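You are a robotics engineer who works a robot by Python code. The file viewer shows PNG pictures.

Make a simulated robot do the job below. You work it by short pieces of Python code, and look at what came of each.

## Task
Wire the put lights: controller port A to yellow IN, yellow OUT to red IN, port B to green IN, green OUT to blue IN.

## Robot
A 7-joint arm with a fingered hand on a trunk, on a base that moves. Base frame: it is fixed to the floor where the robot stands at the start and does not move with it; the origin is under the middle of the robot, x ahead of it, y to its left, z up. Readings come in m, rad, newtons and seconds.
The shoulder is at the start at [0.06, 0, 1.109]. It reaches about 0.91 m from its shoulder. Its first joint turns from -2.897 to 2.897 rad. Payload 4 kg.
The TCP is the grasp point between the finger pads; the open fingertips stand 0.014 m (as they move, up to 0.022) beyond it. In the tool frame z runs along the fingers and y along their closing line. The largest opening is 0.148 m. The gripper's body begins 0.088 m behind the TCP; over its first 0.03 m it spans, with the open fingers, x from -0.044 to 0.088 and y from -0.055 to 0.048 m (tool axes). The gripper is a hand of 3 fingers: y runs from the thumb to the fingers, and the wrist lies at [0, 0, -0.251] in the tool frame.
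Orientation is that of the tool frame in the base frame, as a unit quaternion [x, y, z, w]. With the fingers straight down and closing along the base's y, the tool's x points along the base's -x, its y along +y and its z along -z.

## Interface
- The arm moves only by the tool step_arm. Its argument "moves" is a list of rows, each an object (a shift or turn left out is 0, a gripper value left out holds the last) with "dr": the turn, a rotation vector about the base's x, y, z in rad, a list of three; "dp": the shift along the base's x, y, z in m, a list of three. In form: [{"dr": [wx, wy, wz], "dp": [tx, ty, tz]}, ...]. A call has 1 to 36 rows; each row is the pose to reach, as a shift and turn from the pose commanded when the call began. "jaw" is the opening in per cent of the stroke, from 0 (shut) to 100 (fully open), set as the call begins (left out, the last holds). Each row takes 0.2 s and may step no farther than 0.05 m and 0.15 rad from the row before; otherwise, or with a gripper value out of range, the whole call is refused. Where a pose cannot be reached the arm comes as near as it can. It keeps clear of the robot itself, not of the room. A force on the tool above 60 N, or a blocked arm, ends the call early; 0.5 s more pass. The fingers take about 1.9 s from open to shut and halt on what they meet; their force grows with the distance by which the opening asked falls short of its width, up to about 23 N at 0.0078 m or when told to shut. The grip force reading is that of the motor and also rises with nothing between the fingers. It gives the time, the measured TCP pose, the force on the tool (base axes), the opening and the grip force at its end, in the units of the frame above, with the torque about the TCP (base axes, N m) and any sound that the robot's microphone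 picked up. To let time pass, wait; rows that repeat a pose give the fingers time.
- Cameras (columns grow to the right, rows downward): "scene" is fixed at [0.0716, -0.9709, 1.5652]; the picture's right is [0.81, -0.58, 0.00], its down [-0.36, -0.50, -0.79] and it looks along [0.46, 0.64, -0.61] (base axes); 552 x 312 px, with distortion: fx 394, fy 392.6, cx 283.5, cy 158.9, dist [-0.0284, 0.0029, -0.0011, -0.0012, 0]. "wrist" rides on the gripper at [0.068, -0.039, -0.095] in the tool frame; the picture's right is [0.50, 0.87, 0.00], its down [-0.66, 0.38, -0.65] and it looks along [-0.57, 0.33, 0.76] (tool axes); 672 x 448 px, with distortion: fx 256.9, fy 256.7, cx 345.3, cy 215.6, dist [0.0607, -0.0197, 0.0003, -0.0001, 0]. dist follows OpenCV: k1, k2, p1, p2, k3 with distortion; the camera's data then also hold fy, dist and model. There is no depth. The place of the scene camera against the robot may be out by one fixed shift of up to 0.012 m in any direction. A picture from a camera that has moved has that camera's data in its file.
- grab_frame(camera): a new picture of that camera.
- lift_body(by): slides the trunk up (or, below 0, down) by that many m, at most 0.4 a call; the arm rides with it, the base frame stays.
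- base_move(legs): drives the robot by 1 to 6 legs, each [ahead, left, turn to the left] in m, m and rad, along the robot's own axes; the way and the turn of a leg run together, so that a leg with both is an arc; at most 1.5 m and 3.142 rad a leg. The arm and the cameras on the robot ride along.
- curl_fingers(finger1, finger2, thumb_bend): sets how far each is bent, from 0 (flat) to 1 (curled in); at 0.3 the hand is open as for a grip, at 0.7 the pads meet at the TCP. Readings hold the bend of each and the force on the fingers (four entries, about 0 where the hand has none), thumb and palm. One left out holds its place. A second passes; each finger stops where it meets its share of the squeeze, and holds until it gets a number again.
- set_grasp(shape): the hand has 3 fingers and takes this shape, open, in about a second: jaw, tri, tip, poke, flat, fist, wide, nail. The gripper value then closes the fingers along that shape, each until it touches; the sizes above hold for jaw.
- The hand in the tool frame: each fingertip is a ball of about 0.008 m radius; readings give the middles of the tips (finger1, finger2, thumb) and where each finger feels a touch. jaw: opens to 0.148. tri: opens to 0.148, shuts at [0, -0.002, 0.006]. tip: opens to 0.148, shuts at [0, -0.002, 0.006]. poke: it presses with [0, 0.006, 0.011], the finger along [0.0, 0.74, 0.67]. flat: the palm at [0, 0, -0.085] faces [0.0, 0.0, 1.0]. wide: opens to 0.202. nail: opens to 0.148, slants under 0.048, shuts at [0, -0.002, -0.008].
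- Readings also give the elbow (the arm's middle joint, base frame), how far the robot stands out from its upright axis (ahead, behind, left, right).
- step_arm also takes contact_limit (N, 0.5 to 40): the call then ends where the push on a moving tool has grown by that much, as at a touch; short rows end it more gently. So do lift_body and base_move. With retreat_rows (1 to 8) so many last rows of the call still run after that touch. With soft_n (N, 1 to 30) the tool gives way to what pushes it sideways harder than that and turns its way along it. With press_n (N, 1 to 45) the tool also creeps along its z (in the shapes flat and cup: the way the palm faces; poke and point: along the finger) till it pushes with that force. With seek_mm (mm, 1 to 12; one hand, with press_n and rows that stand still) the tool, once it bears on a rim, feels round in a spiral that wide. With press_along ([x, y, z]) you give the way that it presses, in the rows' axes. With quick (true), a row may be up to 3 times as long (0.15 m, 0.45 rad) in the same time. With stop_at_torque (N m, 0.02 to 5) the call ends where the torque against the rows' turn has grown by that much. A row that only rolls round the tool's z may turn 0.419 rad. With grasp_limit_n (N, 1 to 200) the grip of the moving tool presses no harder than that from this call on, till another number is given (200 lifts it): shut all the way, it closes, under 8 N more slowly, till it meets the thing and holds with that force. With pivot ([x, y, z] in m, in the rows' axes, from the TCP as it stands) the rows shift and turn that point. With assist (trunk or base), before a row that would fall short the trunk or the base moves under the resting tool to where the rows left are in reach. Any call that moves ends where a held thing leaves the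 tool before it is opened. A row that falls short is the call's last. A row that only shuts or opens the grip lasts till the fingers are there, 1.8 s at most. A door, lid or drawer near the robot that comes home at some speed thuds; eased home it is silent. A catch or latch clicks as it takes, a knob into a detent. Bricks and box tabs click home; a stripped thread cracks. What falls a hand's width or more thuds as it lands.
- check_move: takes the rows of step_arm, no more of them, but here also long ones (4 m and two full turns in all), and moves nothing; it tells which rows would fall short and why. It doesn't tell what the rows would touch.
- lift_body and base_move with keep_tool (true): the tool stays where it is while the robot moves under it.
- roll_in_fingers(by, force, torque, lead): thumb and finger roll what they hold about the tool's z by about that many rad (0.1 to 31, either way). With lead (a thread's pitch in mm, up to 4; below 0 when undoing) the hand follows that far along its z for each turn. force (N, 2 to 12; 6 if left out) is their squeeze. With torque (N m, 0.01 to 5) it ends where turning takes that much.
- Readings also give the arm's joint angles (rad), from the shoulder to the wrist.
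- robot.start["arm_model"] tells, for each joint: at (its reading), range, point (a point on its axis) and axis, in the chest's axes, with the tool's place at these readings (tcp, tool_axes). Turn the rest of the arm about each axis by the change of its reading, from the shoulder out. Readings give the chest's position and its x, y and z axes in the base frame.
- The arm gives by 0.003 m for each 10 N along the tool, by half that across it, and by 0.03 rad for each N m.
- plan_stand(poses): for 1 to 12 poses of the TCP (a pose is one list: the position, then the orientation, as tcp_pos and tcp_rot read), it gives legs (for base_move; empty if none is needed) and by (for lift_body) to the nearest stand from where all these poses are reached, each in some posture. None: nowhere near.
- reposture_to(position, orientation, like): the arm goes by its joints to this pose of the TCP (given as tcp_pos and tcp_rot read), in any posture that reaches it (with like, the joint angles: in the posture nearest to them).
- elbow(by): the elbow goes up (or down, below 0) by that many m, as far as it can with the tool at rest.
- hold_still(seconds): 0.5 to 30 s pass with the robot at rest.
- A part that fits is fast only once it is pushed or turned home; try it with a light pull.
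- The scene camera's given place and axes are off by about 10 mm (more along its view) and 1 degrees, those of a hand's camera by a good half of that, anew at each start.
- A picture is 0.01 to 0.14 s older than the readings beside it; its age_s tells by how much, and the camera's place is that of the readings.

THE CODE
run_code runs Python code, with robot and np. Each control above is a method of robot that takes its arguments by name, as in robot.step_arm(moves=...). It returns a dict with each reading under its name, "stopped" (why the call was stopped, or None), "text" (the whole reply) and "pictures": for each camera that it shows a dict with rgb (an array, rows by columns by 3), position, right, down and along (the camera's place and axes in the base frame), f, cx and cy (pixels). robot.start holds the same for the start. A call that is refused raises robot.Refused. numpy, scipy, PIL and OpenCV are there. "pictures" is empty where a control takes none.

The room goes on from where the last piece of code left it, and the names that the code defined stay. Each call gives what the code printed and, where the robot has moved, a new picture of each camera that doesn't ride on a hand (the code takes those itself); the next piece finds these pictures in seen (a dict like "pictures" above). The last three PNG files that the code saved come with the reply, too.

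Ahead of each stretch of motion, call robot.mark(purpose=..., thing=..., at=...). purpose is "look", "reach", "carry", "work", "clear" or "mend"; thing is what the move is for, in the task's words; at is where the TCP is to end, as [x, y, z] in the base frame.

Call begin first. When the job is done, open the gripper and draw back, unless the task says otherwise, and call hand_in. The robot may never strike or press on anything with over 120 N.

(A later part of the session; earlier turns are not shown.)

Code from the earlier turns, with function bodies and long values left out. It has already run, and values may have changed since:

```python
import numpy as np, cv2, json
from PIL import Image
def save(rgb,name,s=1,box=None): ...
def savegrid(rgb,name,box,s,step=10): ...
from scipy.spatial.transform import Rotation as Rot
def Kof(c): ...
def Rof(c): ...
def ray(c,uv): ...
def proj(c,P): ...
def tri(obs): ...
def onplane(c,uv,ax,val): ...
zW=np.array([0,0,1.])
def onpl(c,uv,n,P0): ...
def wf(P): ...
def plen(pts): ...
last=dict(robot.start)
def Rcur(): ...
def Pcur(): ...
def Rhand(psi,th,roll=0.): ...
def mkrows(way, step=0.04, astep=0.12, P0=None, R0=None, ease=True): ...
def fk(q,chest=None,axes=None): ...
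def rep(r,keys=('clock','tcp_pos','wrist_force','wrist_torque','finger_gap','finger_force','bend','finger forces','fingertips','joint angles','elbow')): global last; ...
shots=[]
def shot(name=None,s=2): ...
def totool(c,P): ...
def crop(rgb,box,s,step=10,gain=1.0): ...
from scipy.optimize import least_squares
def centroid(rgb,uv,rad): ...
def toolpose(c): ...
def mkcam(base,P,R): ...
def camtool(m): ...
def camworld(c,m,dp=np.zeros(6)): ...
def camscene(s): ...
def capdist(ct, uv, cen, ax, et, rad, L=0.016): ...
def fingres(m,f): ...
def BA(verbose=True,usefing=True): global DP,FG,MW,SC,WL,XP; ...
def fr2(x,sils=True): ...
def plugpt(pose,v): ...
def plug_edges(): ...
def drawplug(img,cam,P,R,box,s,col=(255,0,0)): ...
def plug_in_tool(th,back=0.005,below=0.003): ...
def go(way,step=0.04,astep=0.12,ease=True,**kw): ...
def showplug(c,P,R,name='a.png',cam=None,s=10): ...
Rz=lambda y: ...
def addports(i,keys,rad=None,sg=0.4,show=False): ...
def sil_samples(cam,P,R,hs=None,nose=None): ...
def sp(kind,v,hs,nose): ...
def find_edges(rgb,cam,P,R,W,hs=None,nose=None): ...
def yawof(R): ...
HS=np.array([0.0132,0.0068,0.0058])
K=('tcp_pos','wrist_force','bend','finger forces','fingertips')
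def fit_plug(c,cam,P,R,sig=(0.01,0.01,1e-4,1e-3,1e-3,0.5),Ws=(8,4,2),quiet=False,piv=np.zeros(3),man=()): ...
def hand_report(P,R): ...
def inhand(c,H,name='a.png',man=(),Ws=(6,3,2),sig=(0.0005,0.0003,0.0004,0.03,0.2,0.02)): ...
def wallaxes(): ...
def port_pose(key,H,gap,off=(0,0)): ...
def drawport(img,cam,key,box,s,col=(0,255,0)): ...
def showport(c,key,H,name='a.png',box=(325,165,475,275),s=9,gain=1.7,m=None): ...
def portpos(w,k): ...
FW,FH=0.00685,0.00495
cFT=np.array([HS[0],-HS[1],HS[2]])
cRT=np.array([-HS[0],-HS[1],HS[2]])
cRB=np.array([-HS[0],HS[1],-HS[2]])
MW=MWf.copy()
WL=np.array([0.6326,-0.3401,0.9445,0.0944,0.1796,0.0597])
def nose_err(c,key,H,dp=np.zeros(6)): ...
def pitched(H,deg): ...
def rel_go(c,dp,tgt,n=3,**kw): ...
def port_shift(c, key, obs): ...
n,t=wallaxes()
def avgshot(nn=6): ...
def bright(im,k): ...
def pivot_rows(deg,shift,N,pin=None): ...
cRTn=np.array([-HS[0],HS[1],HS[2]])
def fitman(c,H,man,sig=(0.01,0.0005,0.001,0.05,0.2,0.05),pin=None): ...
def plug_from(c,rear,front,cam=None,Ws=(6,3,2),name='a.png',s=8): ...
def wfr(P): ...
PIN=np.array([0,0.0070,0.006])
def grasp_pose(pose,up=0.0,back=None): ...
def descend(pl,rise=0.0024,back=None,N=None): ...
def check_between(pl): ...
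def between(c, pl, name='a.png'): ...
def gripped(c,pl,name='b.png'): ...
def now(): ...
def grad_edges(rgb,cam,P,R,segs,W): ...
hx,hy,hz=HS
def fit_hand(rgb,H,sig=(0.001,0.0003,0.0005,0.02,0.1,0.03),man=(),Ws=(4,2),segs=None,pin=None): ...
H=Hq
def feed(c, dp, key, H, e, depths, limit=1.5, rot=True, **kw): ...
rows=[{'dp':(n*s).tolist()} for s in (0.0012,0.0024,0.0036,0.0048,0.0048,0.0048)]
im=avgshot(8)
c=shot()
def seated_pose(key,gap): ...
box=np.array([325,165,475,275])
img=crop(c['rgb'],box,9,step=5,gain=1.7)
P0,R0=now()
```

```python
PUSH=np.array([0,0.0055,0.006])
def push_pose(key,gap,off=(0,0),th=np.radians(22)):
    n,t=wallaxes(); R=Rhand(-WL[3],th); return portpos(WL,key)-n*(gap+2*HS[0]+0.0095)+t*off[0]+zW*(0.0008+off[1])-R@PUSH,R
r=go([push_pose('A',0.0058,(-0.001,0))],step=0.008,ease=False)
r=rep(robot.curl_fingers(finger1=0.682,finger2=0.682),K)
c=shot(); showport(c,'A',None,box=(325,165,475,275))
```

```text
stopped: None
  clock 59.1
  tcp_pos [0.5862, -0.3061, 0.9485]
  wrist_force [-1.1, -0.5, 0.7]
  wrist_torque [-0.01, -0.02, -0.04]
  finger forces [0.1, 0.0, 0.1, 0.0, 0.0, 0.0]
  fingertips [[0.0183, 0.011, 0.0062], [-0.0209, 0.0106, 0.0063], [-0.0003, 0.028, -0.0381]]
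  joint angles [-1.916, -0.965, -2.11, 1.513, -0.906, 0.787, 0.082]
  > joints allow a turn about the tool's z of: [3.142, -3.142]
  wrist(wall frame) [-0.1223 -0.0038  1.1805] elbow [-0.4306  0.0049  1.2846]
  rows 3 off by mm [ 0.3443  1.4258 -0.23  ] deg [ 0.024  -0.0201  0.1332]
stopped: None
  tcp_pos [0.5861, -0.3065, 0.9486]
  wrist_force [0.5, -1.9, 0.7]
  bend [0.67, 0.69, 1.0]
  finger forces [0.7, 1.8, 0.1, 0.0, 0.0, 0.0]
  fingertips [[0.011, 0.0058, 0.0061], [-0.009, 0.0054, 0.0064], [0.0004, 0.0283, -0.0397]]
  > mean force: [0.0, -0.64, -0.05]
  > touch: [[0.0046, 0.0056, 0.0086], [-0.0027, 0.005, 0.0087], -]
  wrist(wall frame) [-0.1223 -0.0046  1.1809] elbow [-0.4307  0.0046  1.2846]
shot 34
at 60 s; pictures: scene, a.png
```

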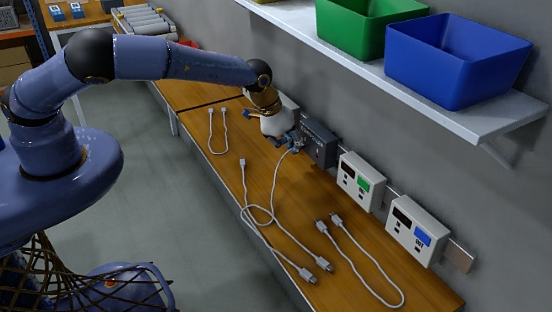

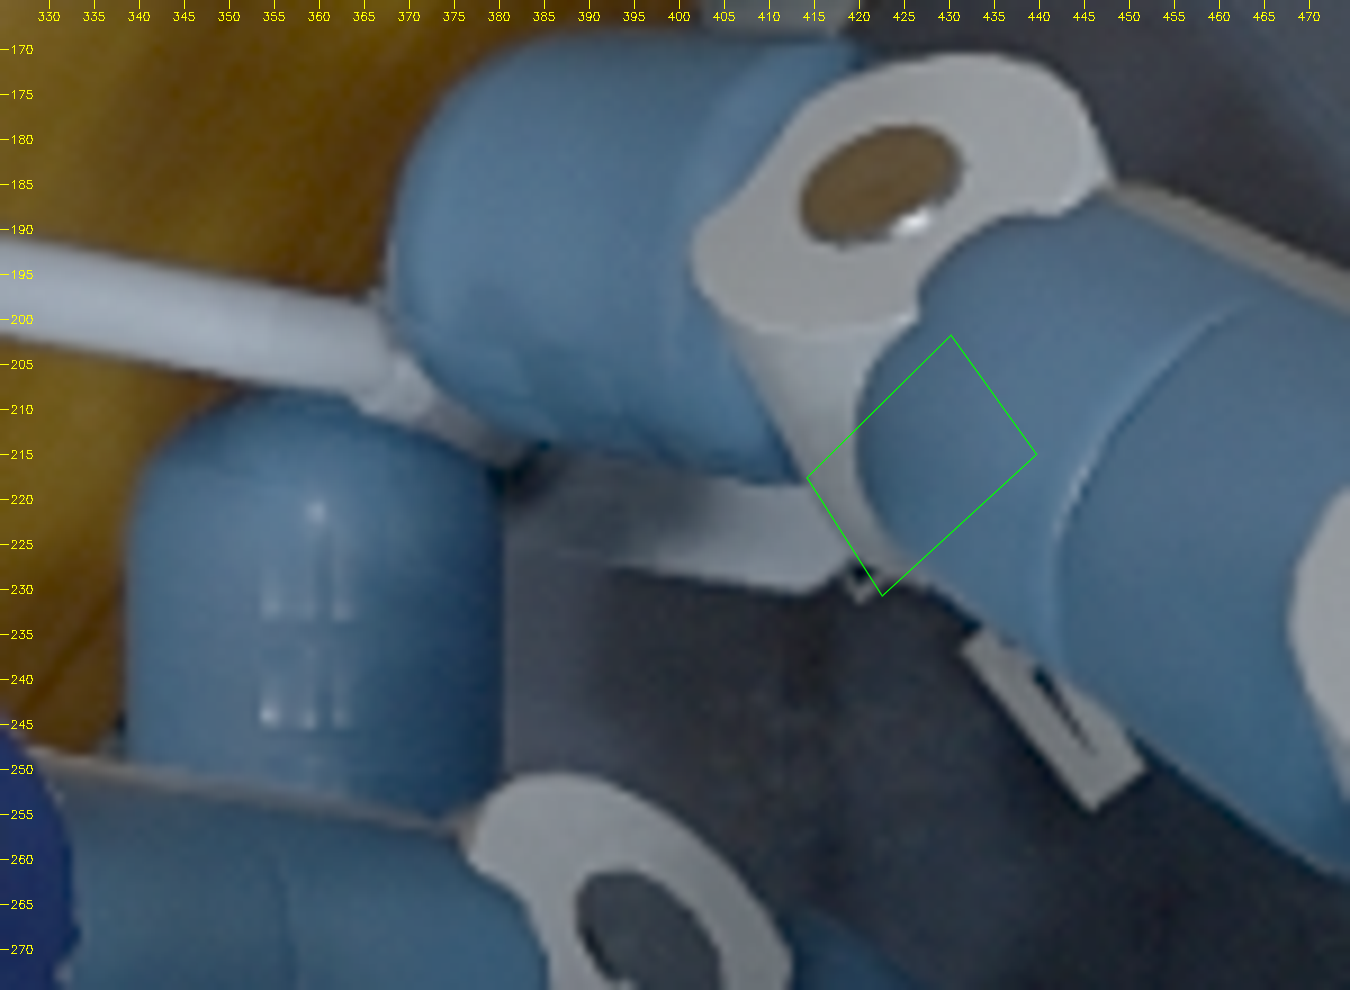

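```python
rows=[{'dp':(n*s-zW*0.0015).tolist()} for s in (0.001,0.003,0.005,0.007,0.0085,0.010,0.0115,0.013,0.013)]
r=rep(robot.step_arm(moves=rows,contact_limit=12),K)
c=shot(); showport(c,'A',None)
```

```text
stopped: None
  tcp_pos [0.5995, -0.3088, 0.9466]
  wrist_force [0.4, 0.1, 0.5]
  bend [0.67, 0.64, 1.0]
  finger forces [2.4, 3.0, 0.0, 0.0, 0.1, 0.1]
  fingertips [[0.0122, 0.0049, 0.0055], [-0.0143, 0.0086, 0.0082], [0.0002, 0.0287, -0.0386]]
  > touch: [[0.006, 0.0052, 0.0057], [-0.009, 0.0088, 0.0076], -]
  > joints allow a turn about the tool's z of: [3.142, -3.142]
  wrist(wall frame) [-0.1082 -0.0046  1.1786] elbow [-0.4187  0.0061  1.2757]
shot 35
at 63 s; pictures: scene, a.png
```

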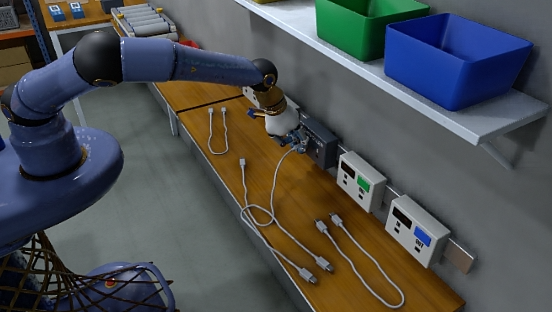

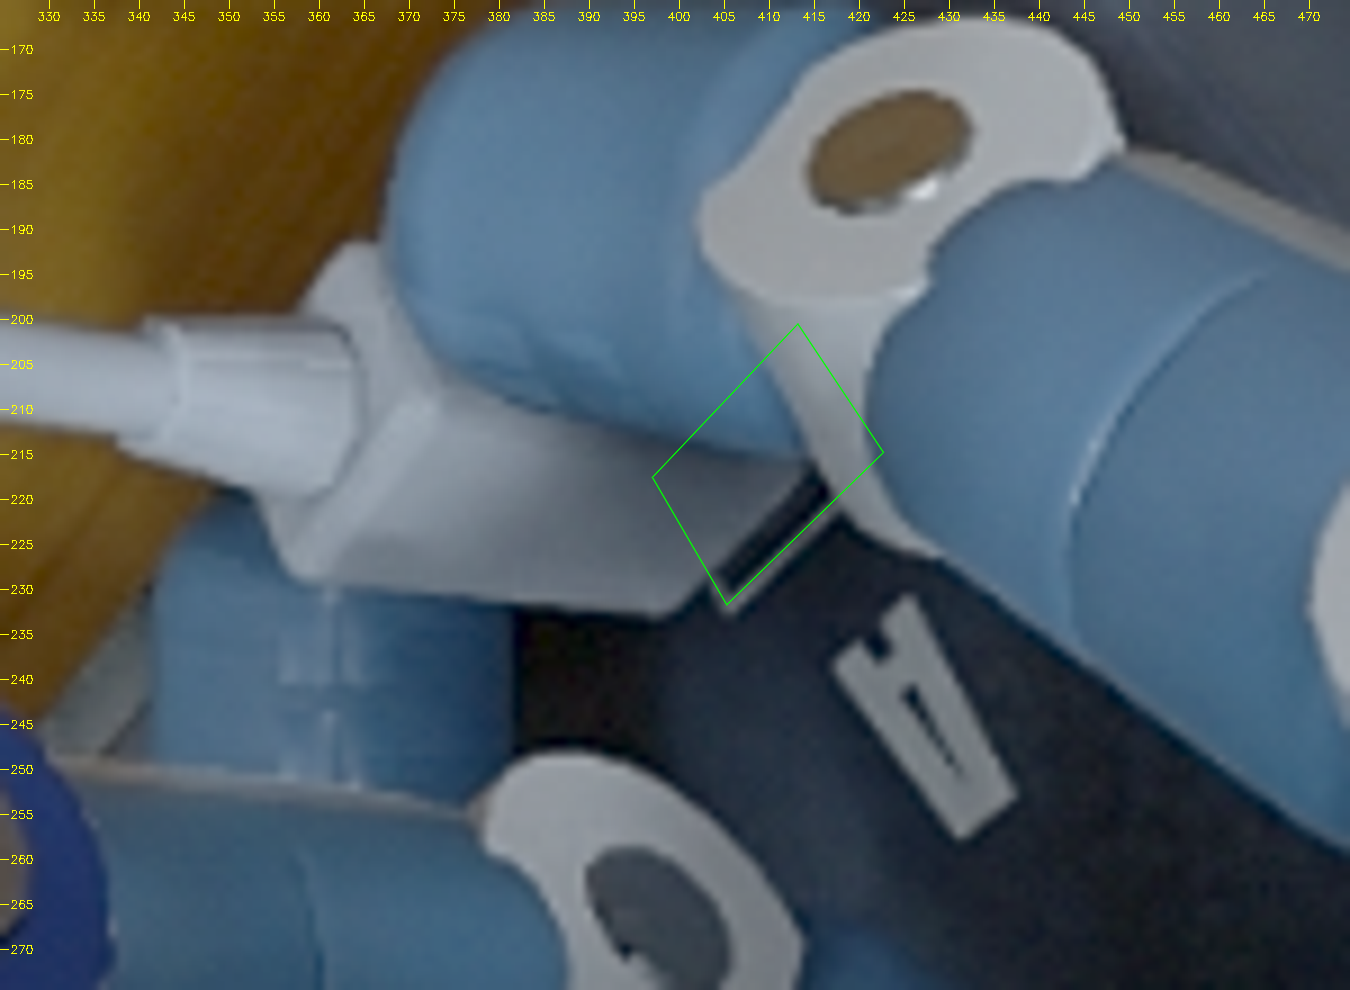

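```python
r=rep(robot.curl_fingers(finger1=0.70,finger2=0.70),K+('finger_force',))
c=shot(); showport(c,'A',None)
```

```text
stopped: None
  tcp_pos [0.6002, -0.3076, 0.9478]
  wrist_force [0.0, 3.2, 1.2]
  bend [0.67, 0.63, 1.0]
  finger forces [11.0, 8.4, 0.0, 0.0, 0.0, 0.0]
  fingertips [[0.0106, 0.0059, 0.0088], [-0.0153, 0.0072, 0.0099], [-0.0002, 0.029, -0.039]]
  finger_force 9.6
  > mean force: [-0.38, 0.68, 1.96]
  > touch: [[0.0043, 0.0052, 0.0083], [-0.0106, 0.0069, 0.0106], -]
  wrist(wall frame) [-0.1096 -0.0031  1.179 ] elbow [-0.42    0.0066  1.2765]
shot 36
at 64 s; pictures: scene, a.png
```

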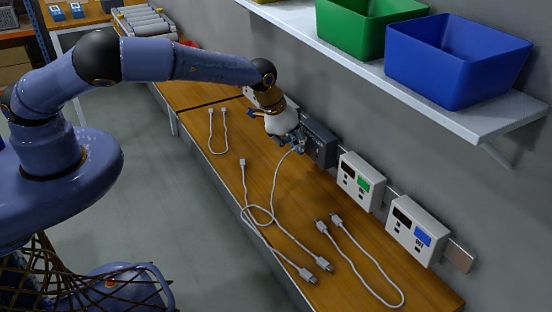

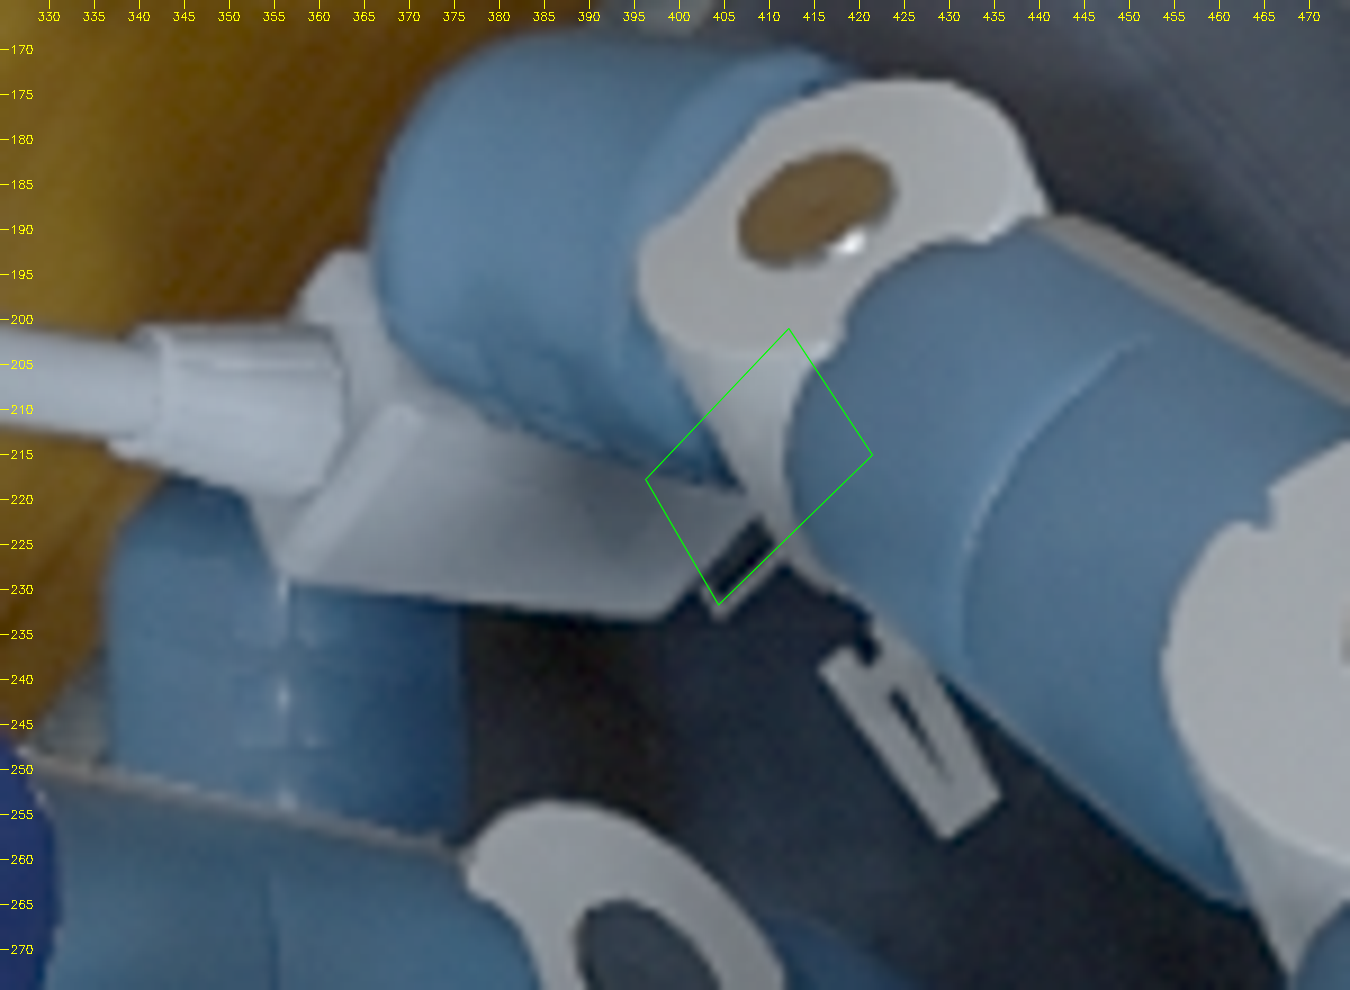

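```python
off=t*0.0008+zW*0.0005
rows=[{'dp':(n*s+off).tolist()} for s in (0.0015,0.003,0.0045,0.006,0.0075,0.0075,0.0075)]
r=rep(robot.step_arm(moves=rows,contact_limit=14),K)
c=shot(); showport(c,'A',None)
```

```text
stopped: None
  tcp_pos [0.6029, -0.3079, 0.9475]
  wrist_force [-8.4, 2.4, 2.1]
  bend [0.69, 0.64, 1.0]
  finger forces [11.6, 8.3, 0.0, 0.0, 0.0, 0.0]
  fingertips [[0.0084, 0.0023, 0.0083], [-0.017, 0.0047, 0.0086], [-0.0008, 0.0279, -0.0392]]
  > mean force: [-7.28, 3.59, 1.75]
  > touch: [[0.0037, 0.0031, 0.0075], [-0.011, 0.0044, 0.0086], -]
  > joints allow a turn about the tool's z of: [3.142, -3.142]
  wrist(wall frame) [-0.1043 -0.0027  1.181 ] elbow [-0.4159  0.0081  1.2747]
shot 37
at 66 s; pictures: scene, a.png
```

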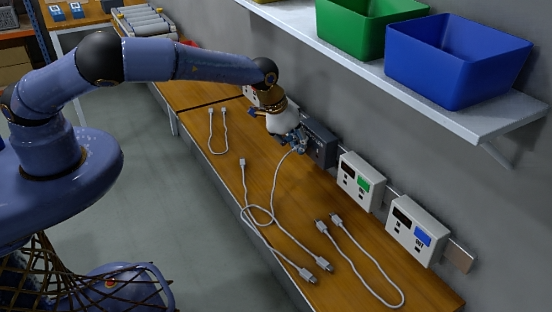

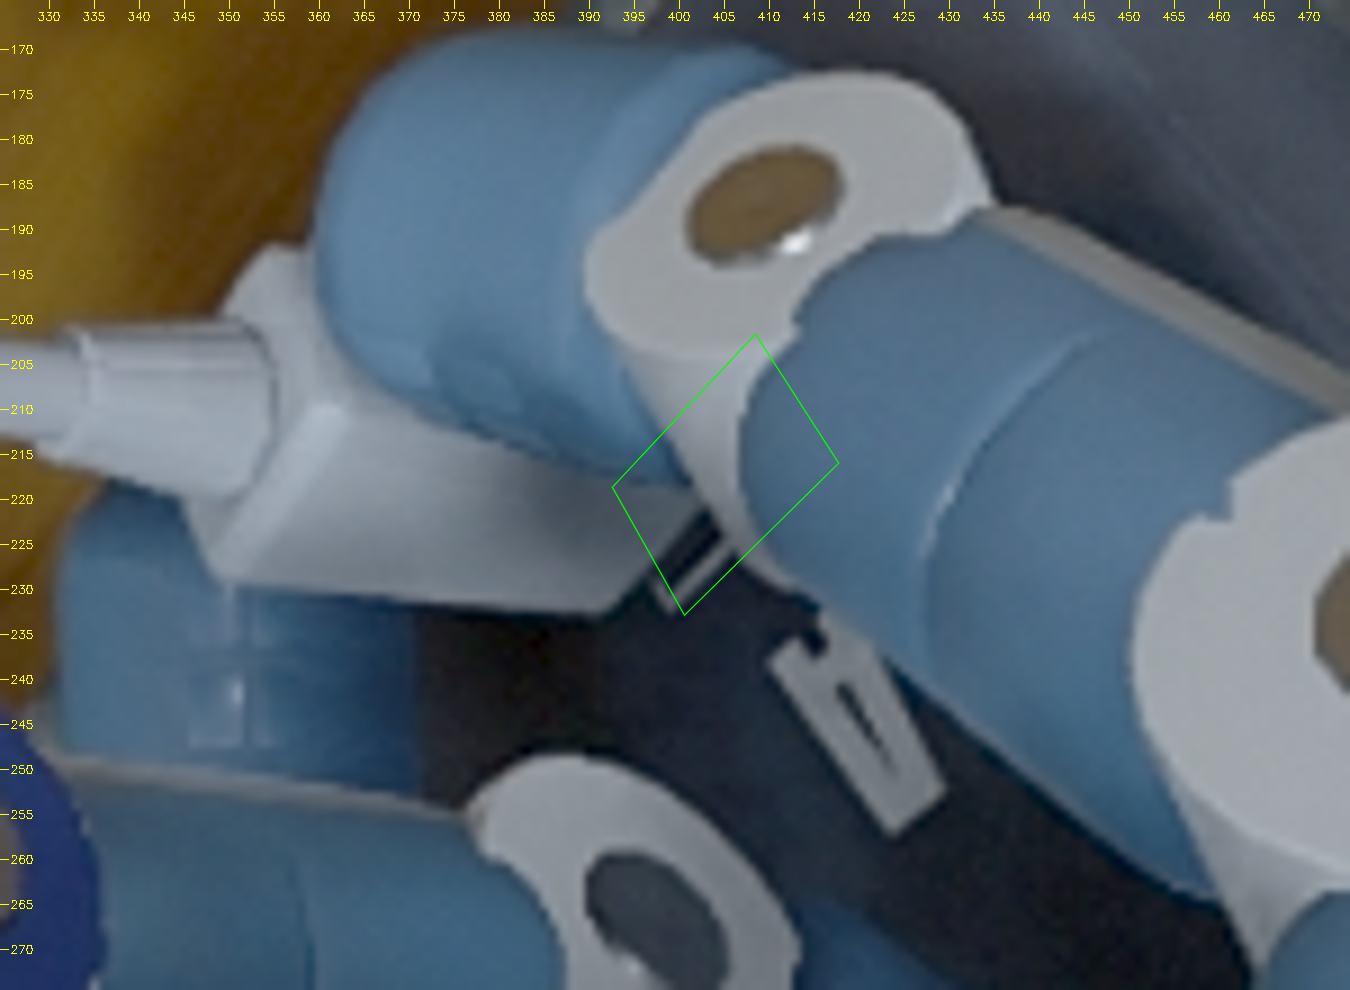

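```python
def wforce(r):
    import re
    m=re.search(r'mean force: (\[.*?\])',r['text']); f=np.array(json.loads(m.group(1))) if m else np.array(r['wrist_force']); n,t=wallaxes(); f=np.array([f@n,f@t,f[2]]); print('  force n,t,z',np.round(f,1)); return f
off=t*0.0016+zW*0.0008
rows=[{'dp':(off*f).tolist()} for f in (0.5,1,1,1)]
r=rep(robot.step_arm(moves=rows),K); wforce(r)
c=shot(); showport(c,'A',None)
```

```text
stopped: None
  tcp_pos [0.6033, -0.3061, 0.9474]
  wrist_force [-6.1, 1.0, 1.4]
  bend [0.69, 0.64, 1.0]
  finger forces [10.7, 9.6, 0.1, 0.1, 0.0, 0.0]
  fingertips [[0.0077, 0.0033, 0.0071], [-0.0169, 0.0038, 0.0092], [-0.0008, 0.0279, -0.0392]]
  > mean force: [-6.5, 1.05, 1.21]
  > touch: [[0.0034, 0.0029, 0.009], [-0.012, 0.0044, 0.0092], -]
  > joints allow a turn about the tool's z of: [3.142, -3.142]
  wrist(wall frame) [-0.1044 -0.0018  1.1804] elbow [-0.4157  0.0083  1.2752]
  force n,t,z [-6.6  0.4  1.2]
shot 38
at 66 s; pictures: scene, a.png
```

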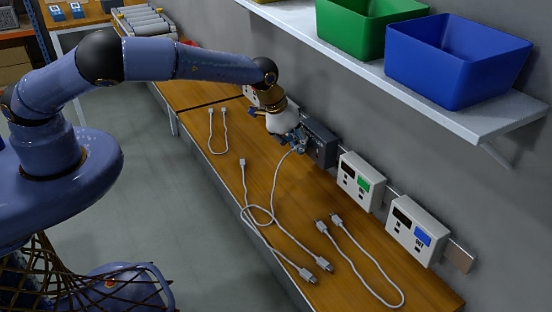

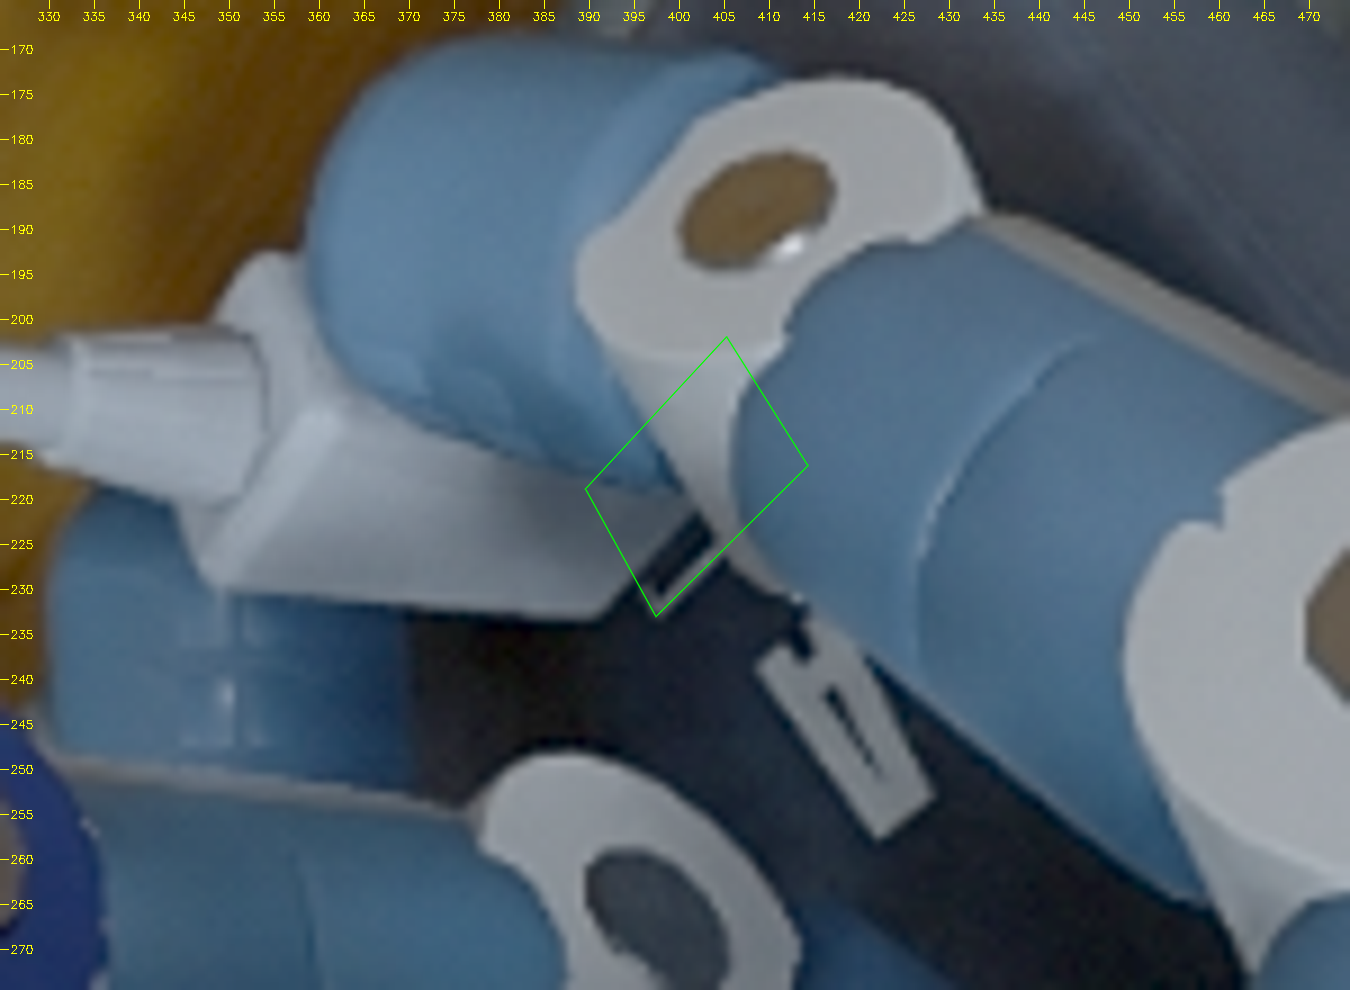

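```python
rows=[{'dp':(n*s+zW*0.0003).tolist()} for s in (0.0015,0.003,0.0045,0.0045,0.0045)]
r=rep(robot.step_arm(moves=rows,contact_limit=10),K); wforce(r)
c=shot(); showport(c,'A',None)
```

```text
stopped: None
  tcp_pos [0.6075, -0.3062, 0.9482]
  wrist_force [-9.1, 3.0, 0.9]
  bend [0.7, 0.64, 1.0]
  finger forces [11.6, 8.6, 0.1, 0.0, 0.0, 0.0]
  fingertips [[0.0088, 0.002, 0.0077], [-0.0175, 0.002, 0.0093], [0.0011, 0.0291, -0.0391]]
  > mean force: [-9.53, 3.17, 0.93]
  > touch: [[0.0022, 0.0019, 0.0061], [-0.0115, 0.0009, 0.0094], -]
  > joints allow a turn about the tool's z of: [3.142, -3.142]
  wrist(wall frame) [-0.1006 -0.0019  1.1818] elbow [-0.4128  0.0093  1.2732]
  force n,t,z [-9.8  2.2  0.9]
shot 39
at 68 s; pictures: scene, a.png
```

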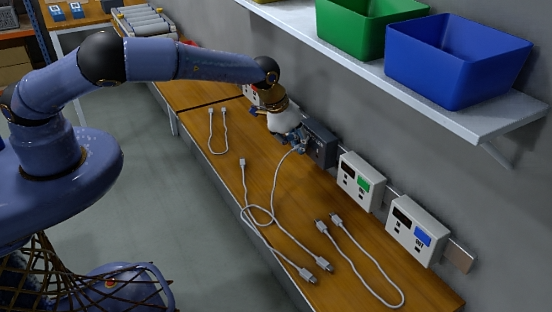

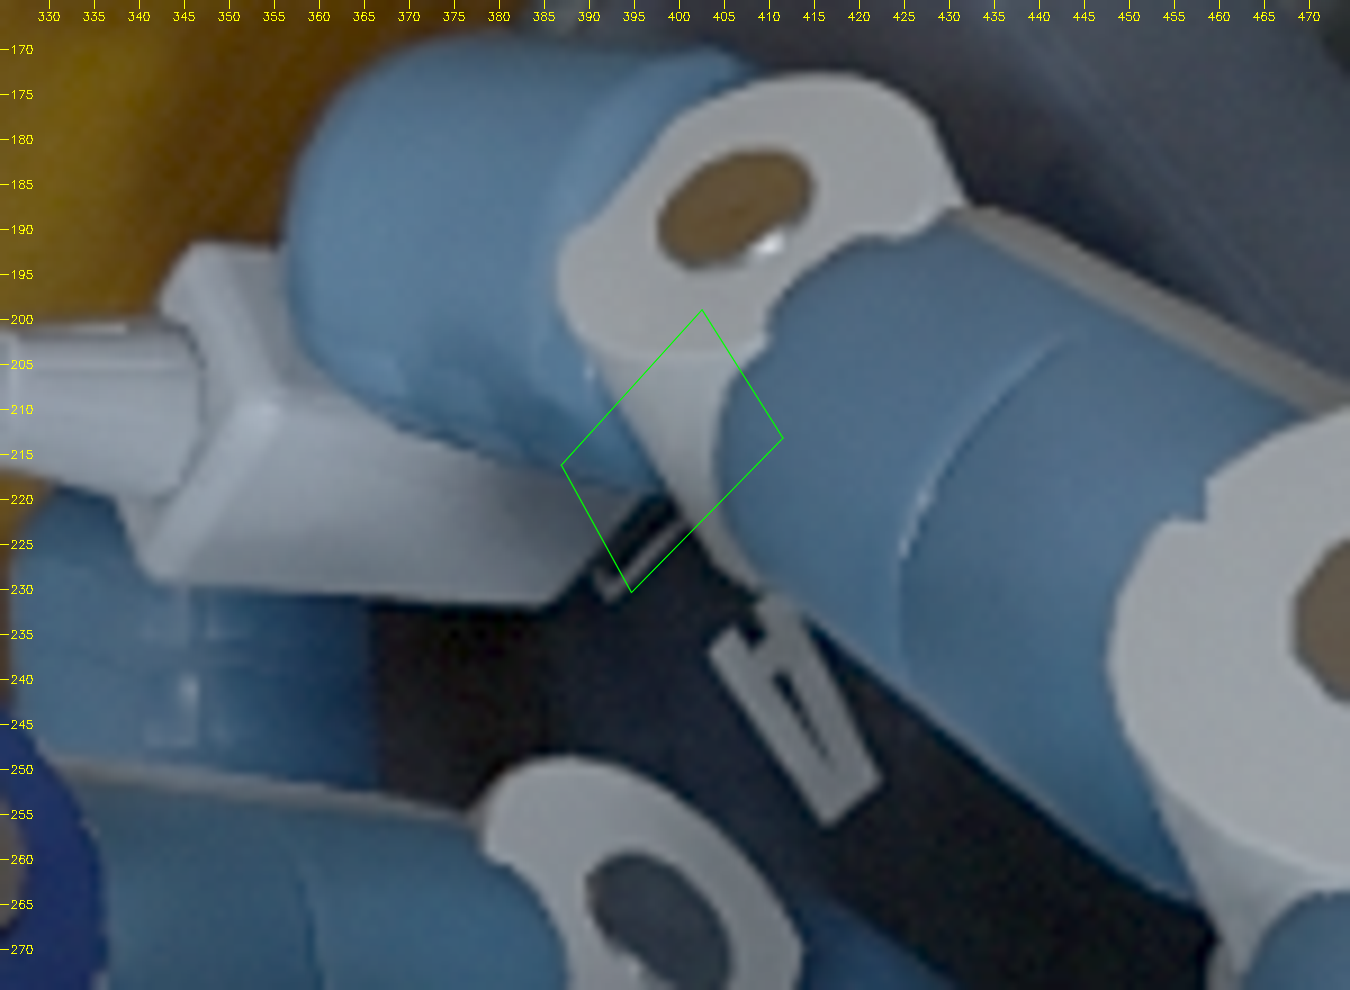

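```python
rows=[{'dp':(n*s+t*l+zW*0.0004).tolist()} for s,l in ((0.0005,0.0015),(0.002,0.002),(0.0035,0.0025),(0.0035,0.0025),(0.0035,0.0025))]
r=rep(robot.step_arm(moves=rows,contact_limit=10),K); wforce(r)
c=shot(); showport(c,'A',None)
```

```text
stopped: None
  tcp_pos [0.6105, -0.3051, 0.9482]
  wrist_force [-10.1, 1.1, 0.7]
  bend [0.7, 0.64, 1.0]
  finger forces [10.3, 10.0, 0.1, 0.0, 0.1, 0.0]
  fingertips [[0.0072, 0.0009, 0.0072], [-0.0186, -0.0001, 0.0089], [0.0011, 0.0291, -0.0391]]
  > mean force: [-10.03, 0.25, 0.95]
  > touch: [[0.0023, 0.0024, 0.0071], [-0.0135, 0.0, 0.0093], -]
  > joints allow a turn about the tool's z of: [3.142, -3.142]
  wrist(wall frame) [-0.0972  0.0007  1.1822] elbow [-0.4097  0.0107  1.2725]
  force n,t,z [-10.   -0.7   1. ]
shot 40
at 69 s; pictures: scene, a.png
```

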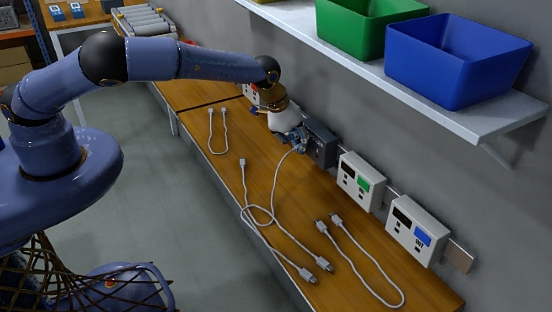

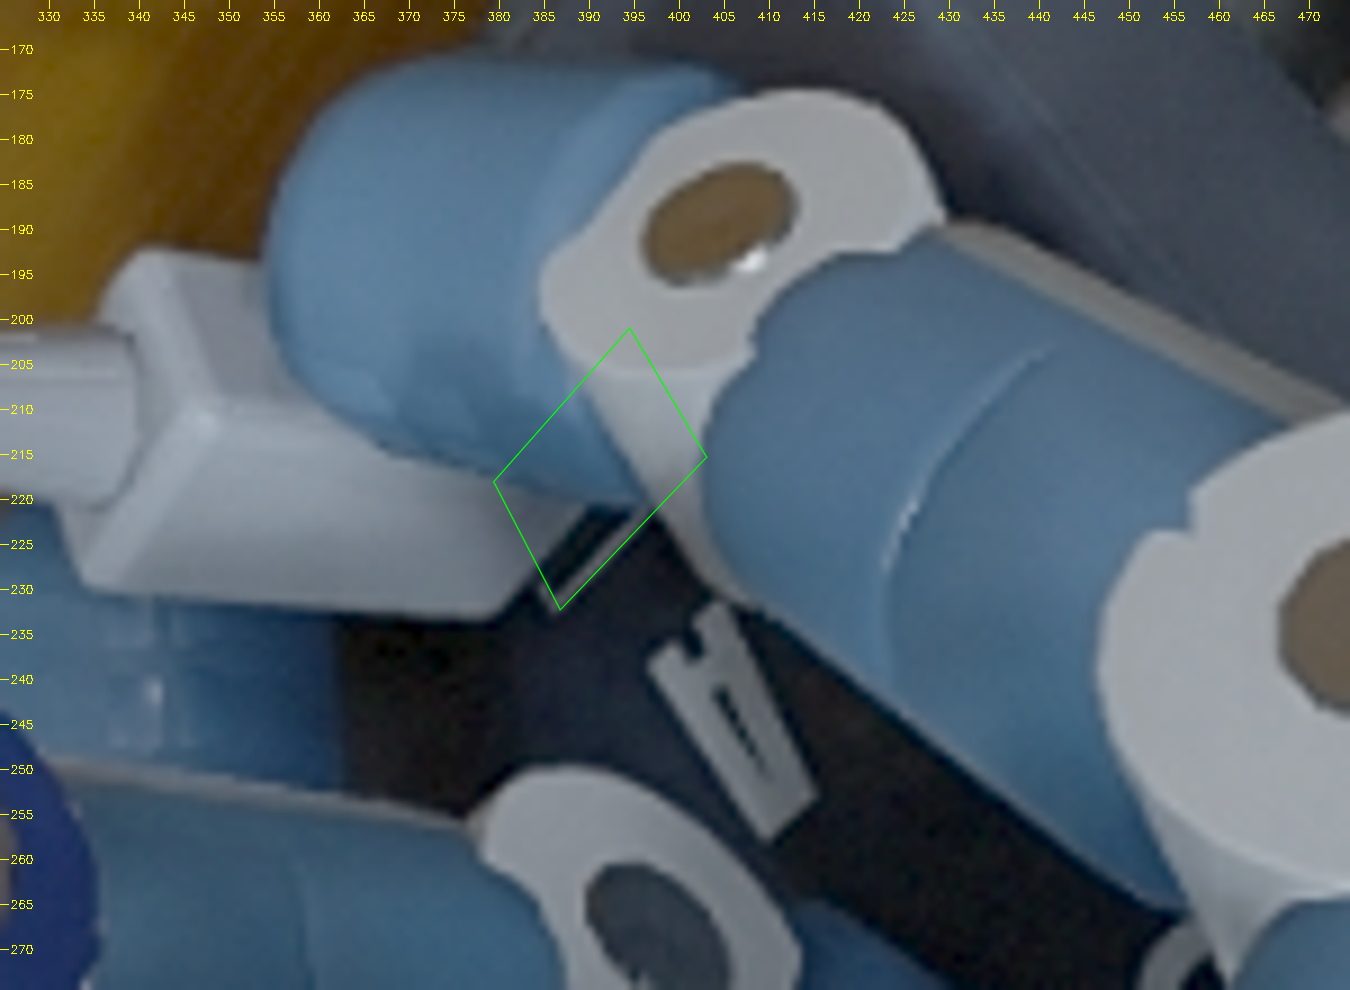

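```python
r=rep(robot.step_arm(moves=[{'dp':(-n*s-t*0.002*s/0.009).tolist()} for s in (0.005,0.009)]),K)
r=rep(robot.curl_fingers(finger1=0.61,finger2=0.61),K)
c=shot(); showport(c,'A',None,name='b.png')
THUMB=np.array([0,-0.008,0.006])
def thumb_pose(key,gap,off=(0,0),th=np.radians(25),clear=0.003,up=0.0097):
    n,t=wallaxes(); R=Rhand(-WL[3],th); return portpos(WL,key)-n*(gap+2*HS[0]+0.0072+clear)+t*off[0]+zW*(up+off[1])-R@THUMB,R
r=go([thumb_pose('A',0.0053,(-0.0004,-0.0002))],step=0.008,ease=False)
r=rep(robot.curl_fingers(thumb_bend=0.70),K)
c=shot('w.png'); showport(c,'A',None,box=(290,150,460,275),s=8)
```

```text
stopped: None
  tcp_pos [0.606, -0.3053, 0.9476]
  wrist_force [-2.2, 1.9, -0.5]
  bend [0.69, 0.63, 1.0]
  finger forces [10.7, 9.0, 0.0, 0.1, 0.1, 0.0]
  fingertips [[0.0068, 0.0055, 0.008], [-0.0176, 0.004, 0.0094], [0.0011, 0.0291, -0.0391]]
  > touch: [[0.0016, 0.0049, 0.0081], [-0.0127, 0.0029, 0.0109], -]
  > joints allow a turn about the tool's z of: [3.142, -3.142]
  wrist(wall frame) [-0.1038 -0.      1.1804] elbow [-0.4155  0.0093  1.2739]
stopped: None
  tcp_pos [0.6059, -0.3062, 0.95]
  wrist_force [0.1, -1.0, -0.4]
  bend [0.61, 0.61, 1.0]
  finger forces [0.0, 0.1, 0.1, 0.0, 0.0, 0.0]
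  fingertips [[0.0202, 0.0123, 0.0068], [-0.0206, 0.0114, 0.006], [0.0, 0.0289, -0.0382]]
  > mean force: [-0.48, 0.5, -0.13]
  wrist(wall frame) [-0.1035 -0.0009  1.1811] elbow [-0.4154  0.009   1.2738]
shot 41
stopped: None
  clock 71.7
  tcp_pos [0.597, -0.3078, 0.9621]
  wrist_force [0.0, 0.0, 0.5]
  wrist_torque [-0.01, -0.04, 0.0]
  finger forces [0.0, 0.0, 0.0, 0.1, 0.0, 0.0]
  fingertips [[0.0202, 0.0123, 0.0068], [-0.0206, 0.0114, 0.006], [0.0, 0.0289, -0.0382]]
  joint angles [-1.902, -0.956, -2.089, 1.517, -0.911, 0.754, 0.087]
  > joints allow a turn about the tool's z of: [3.316, -3.142]
  wrist(wall frame) [-0.1256 -0.0029  1.1882] elbow [-0.4356  0.0055  1.2871]
  rows 2 off by mm [ 0.0036  0.5119 -0.2062] deg [ 0.0175 -0.0527 -0.0745]
stopped: None
  tcp_pos [0.5968, -0.308, 0.9621]
  wrist_force [0.2, 0.8, -0.3]
  bend [0.61, 0.61, 0.71]
  finger forces [0.0, 0.0, 0.0, 0.1, 0.1, 0.0]
  fingertips [[0.0209, 0.0118, 0.0059], [-0.0206, 0.0114, 0.006], [-0.0001, -0.0032, 0.0015]]
  > mean force: [0.13, -0.06, -0.02]
  wrist(wall frame) [-0.1256 -0.0035  1.1887] elbow [-0.4357  0.0054  1.2872]
shot 42
at 73 s; pictures: scene, b.png, w.png, a.png
```

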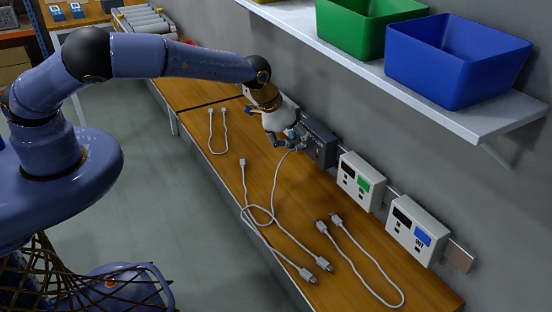

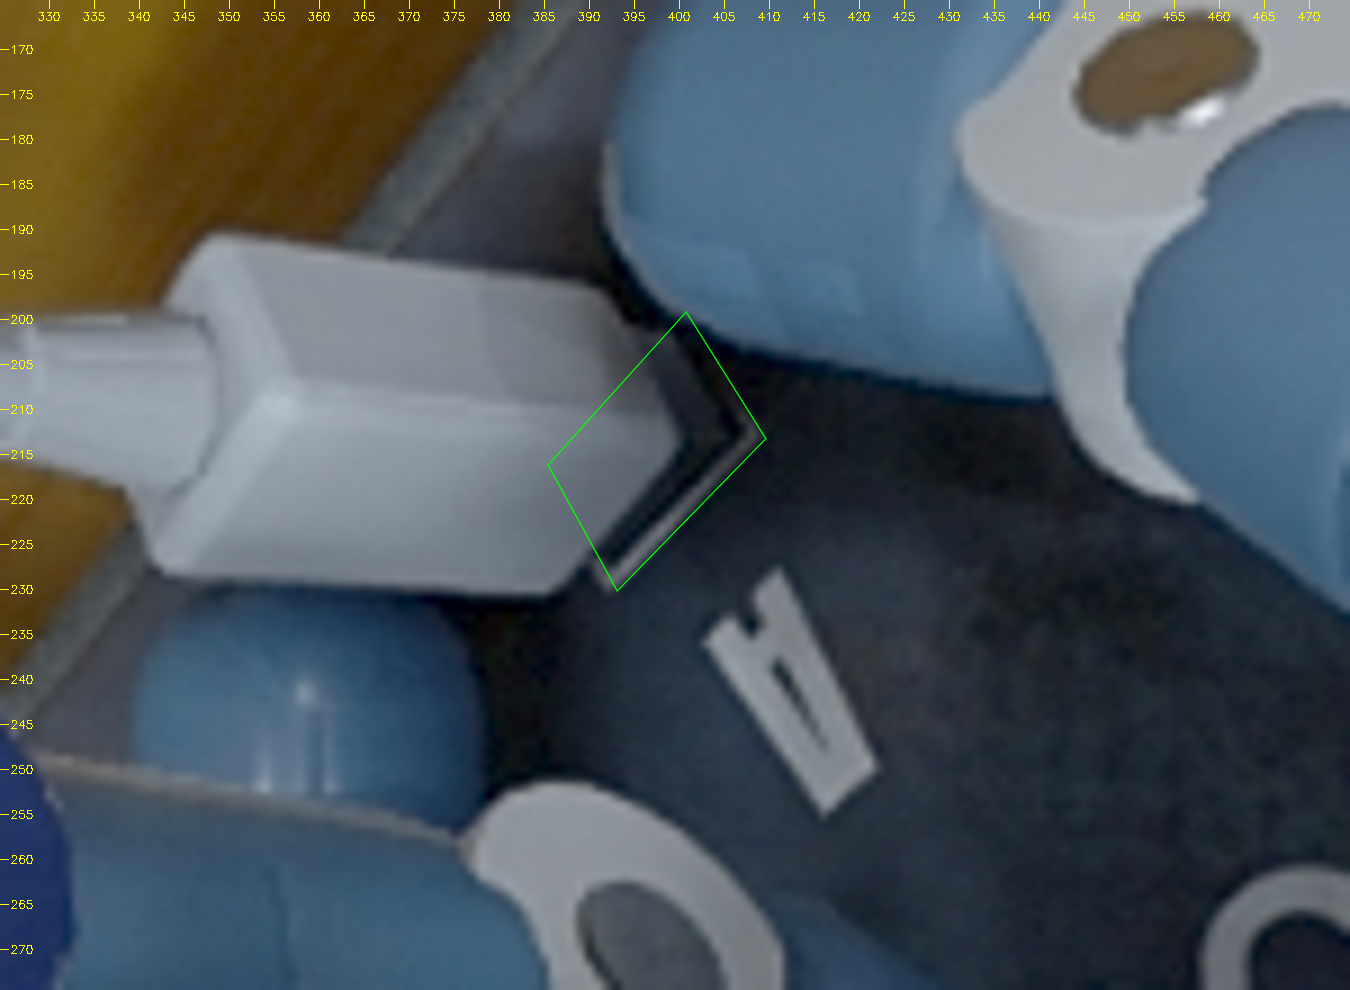

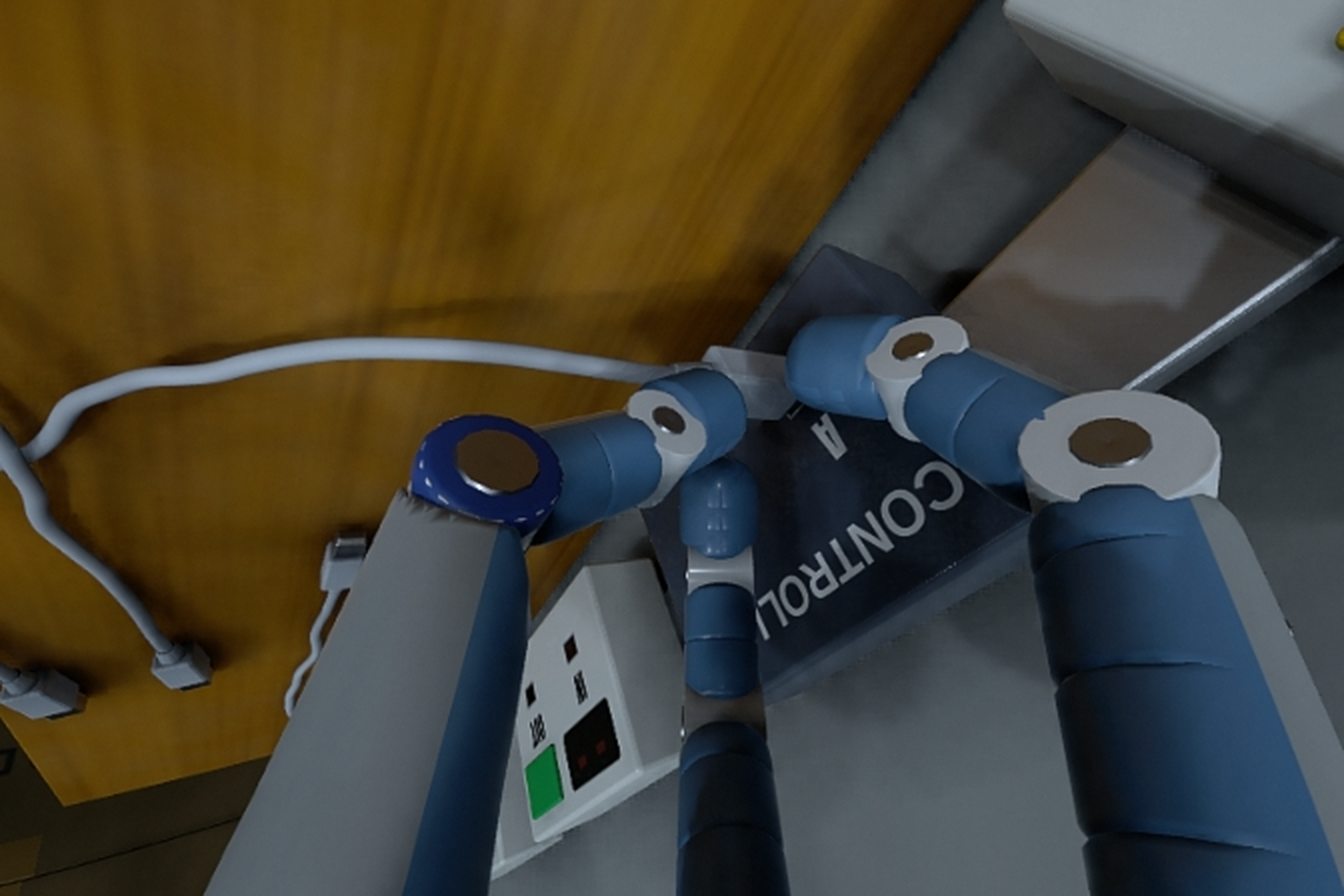

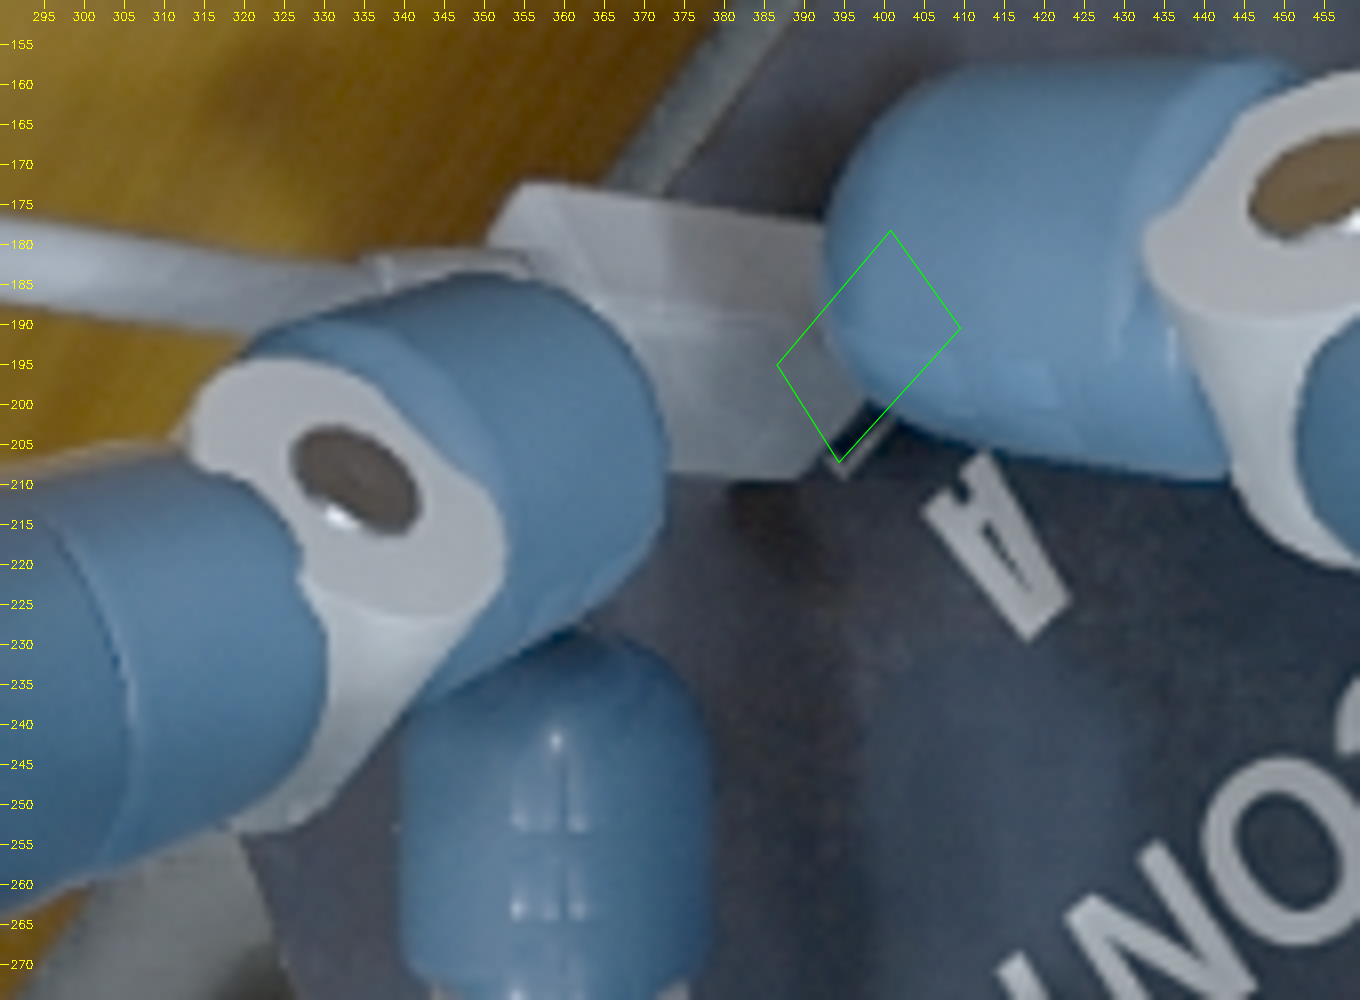

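```python
c41=shots[41]; cw=camworld(c41,MW)
obsP=[(cFT,(385.8,230.9)),(cRT,(342,228.2)),(cRB,(348.3,189.8)),(np.array([hx,hy,-hz]),(391.3,196.2)),(np.array([hx,hy,hz]),(400.7,212.3)),(cRTn,(356,208.3))]
obsF=[((-1,1),(392.2,229.5)),((1,1),(408.5,212.3))]
def fu(x):
    cam=mkcam(cw,cw['position']+x[:3],Rof(cw)); P,R=seated_pose('A',x[3]); res=[]
    P=P+t*x[4]+zW*x[5]; R=R@Rot.from_rotvec([0,x[6],x[7]]).as_matrix()
    for v,uv in obsP: res+=list(proj(cam,P+R@v)[0]-uv)
    for (a_,b_),uv in obsF: res+=list(proj(cam,portpos(WL,('A',a_*FW,b_*FH)))[0]-uv)
    return np.r_[np.array(res)/0.4,x[:3]/0.001,x[4:6]/0.0004,x[6:]/0.03]
so=least_squares(fu,[0,0,0,0.005,0,0,0,0],x_scale=0.001); print(so.x*1000,np.round(so.fun,1))
print(proj(camtool(MW),[[0,-0.0032-0.002,0.0015-0.002],[0,-0.008-0.0015,0.006-0.0026]]))
P0,R0=now(); print('thumb',wfr(P0+R0@np.array(last['fingertips'][2]))-[0,0,WL[2]])
```

```text
[  0.3187   0.0838   0.4509   6.2276  -0.4579   0.415  -16.1316  59.7728] [-0.2 -1.   0.9 -0.3 -1.3 -0.7 -0.6 -0.3  0.7  1.8  0.6 -0.3 -0.2  0.1  0.1  0.8  0.3  0.1  0.5 -1.1  1.  -0.5  2. ]
[[350.7977 208.2486]
 [342.3551 198.9434]]
thumb [-0.0397 -0.0002  0.0154]
at 73 s; pictures: none, as the robot has not moved
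```

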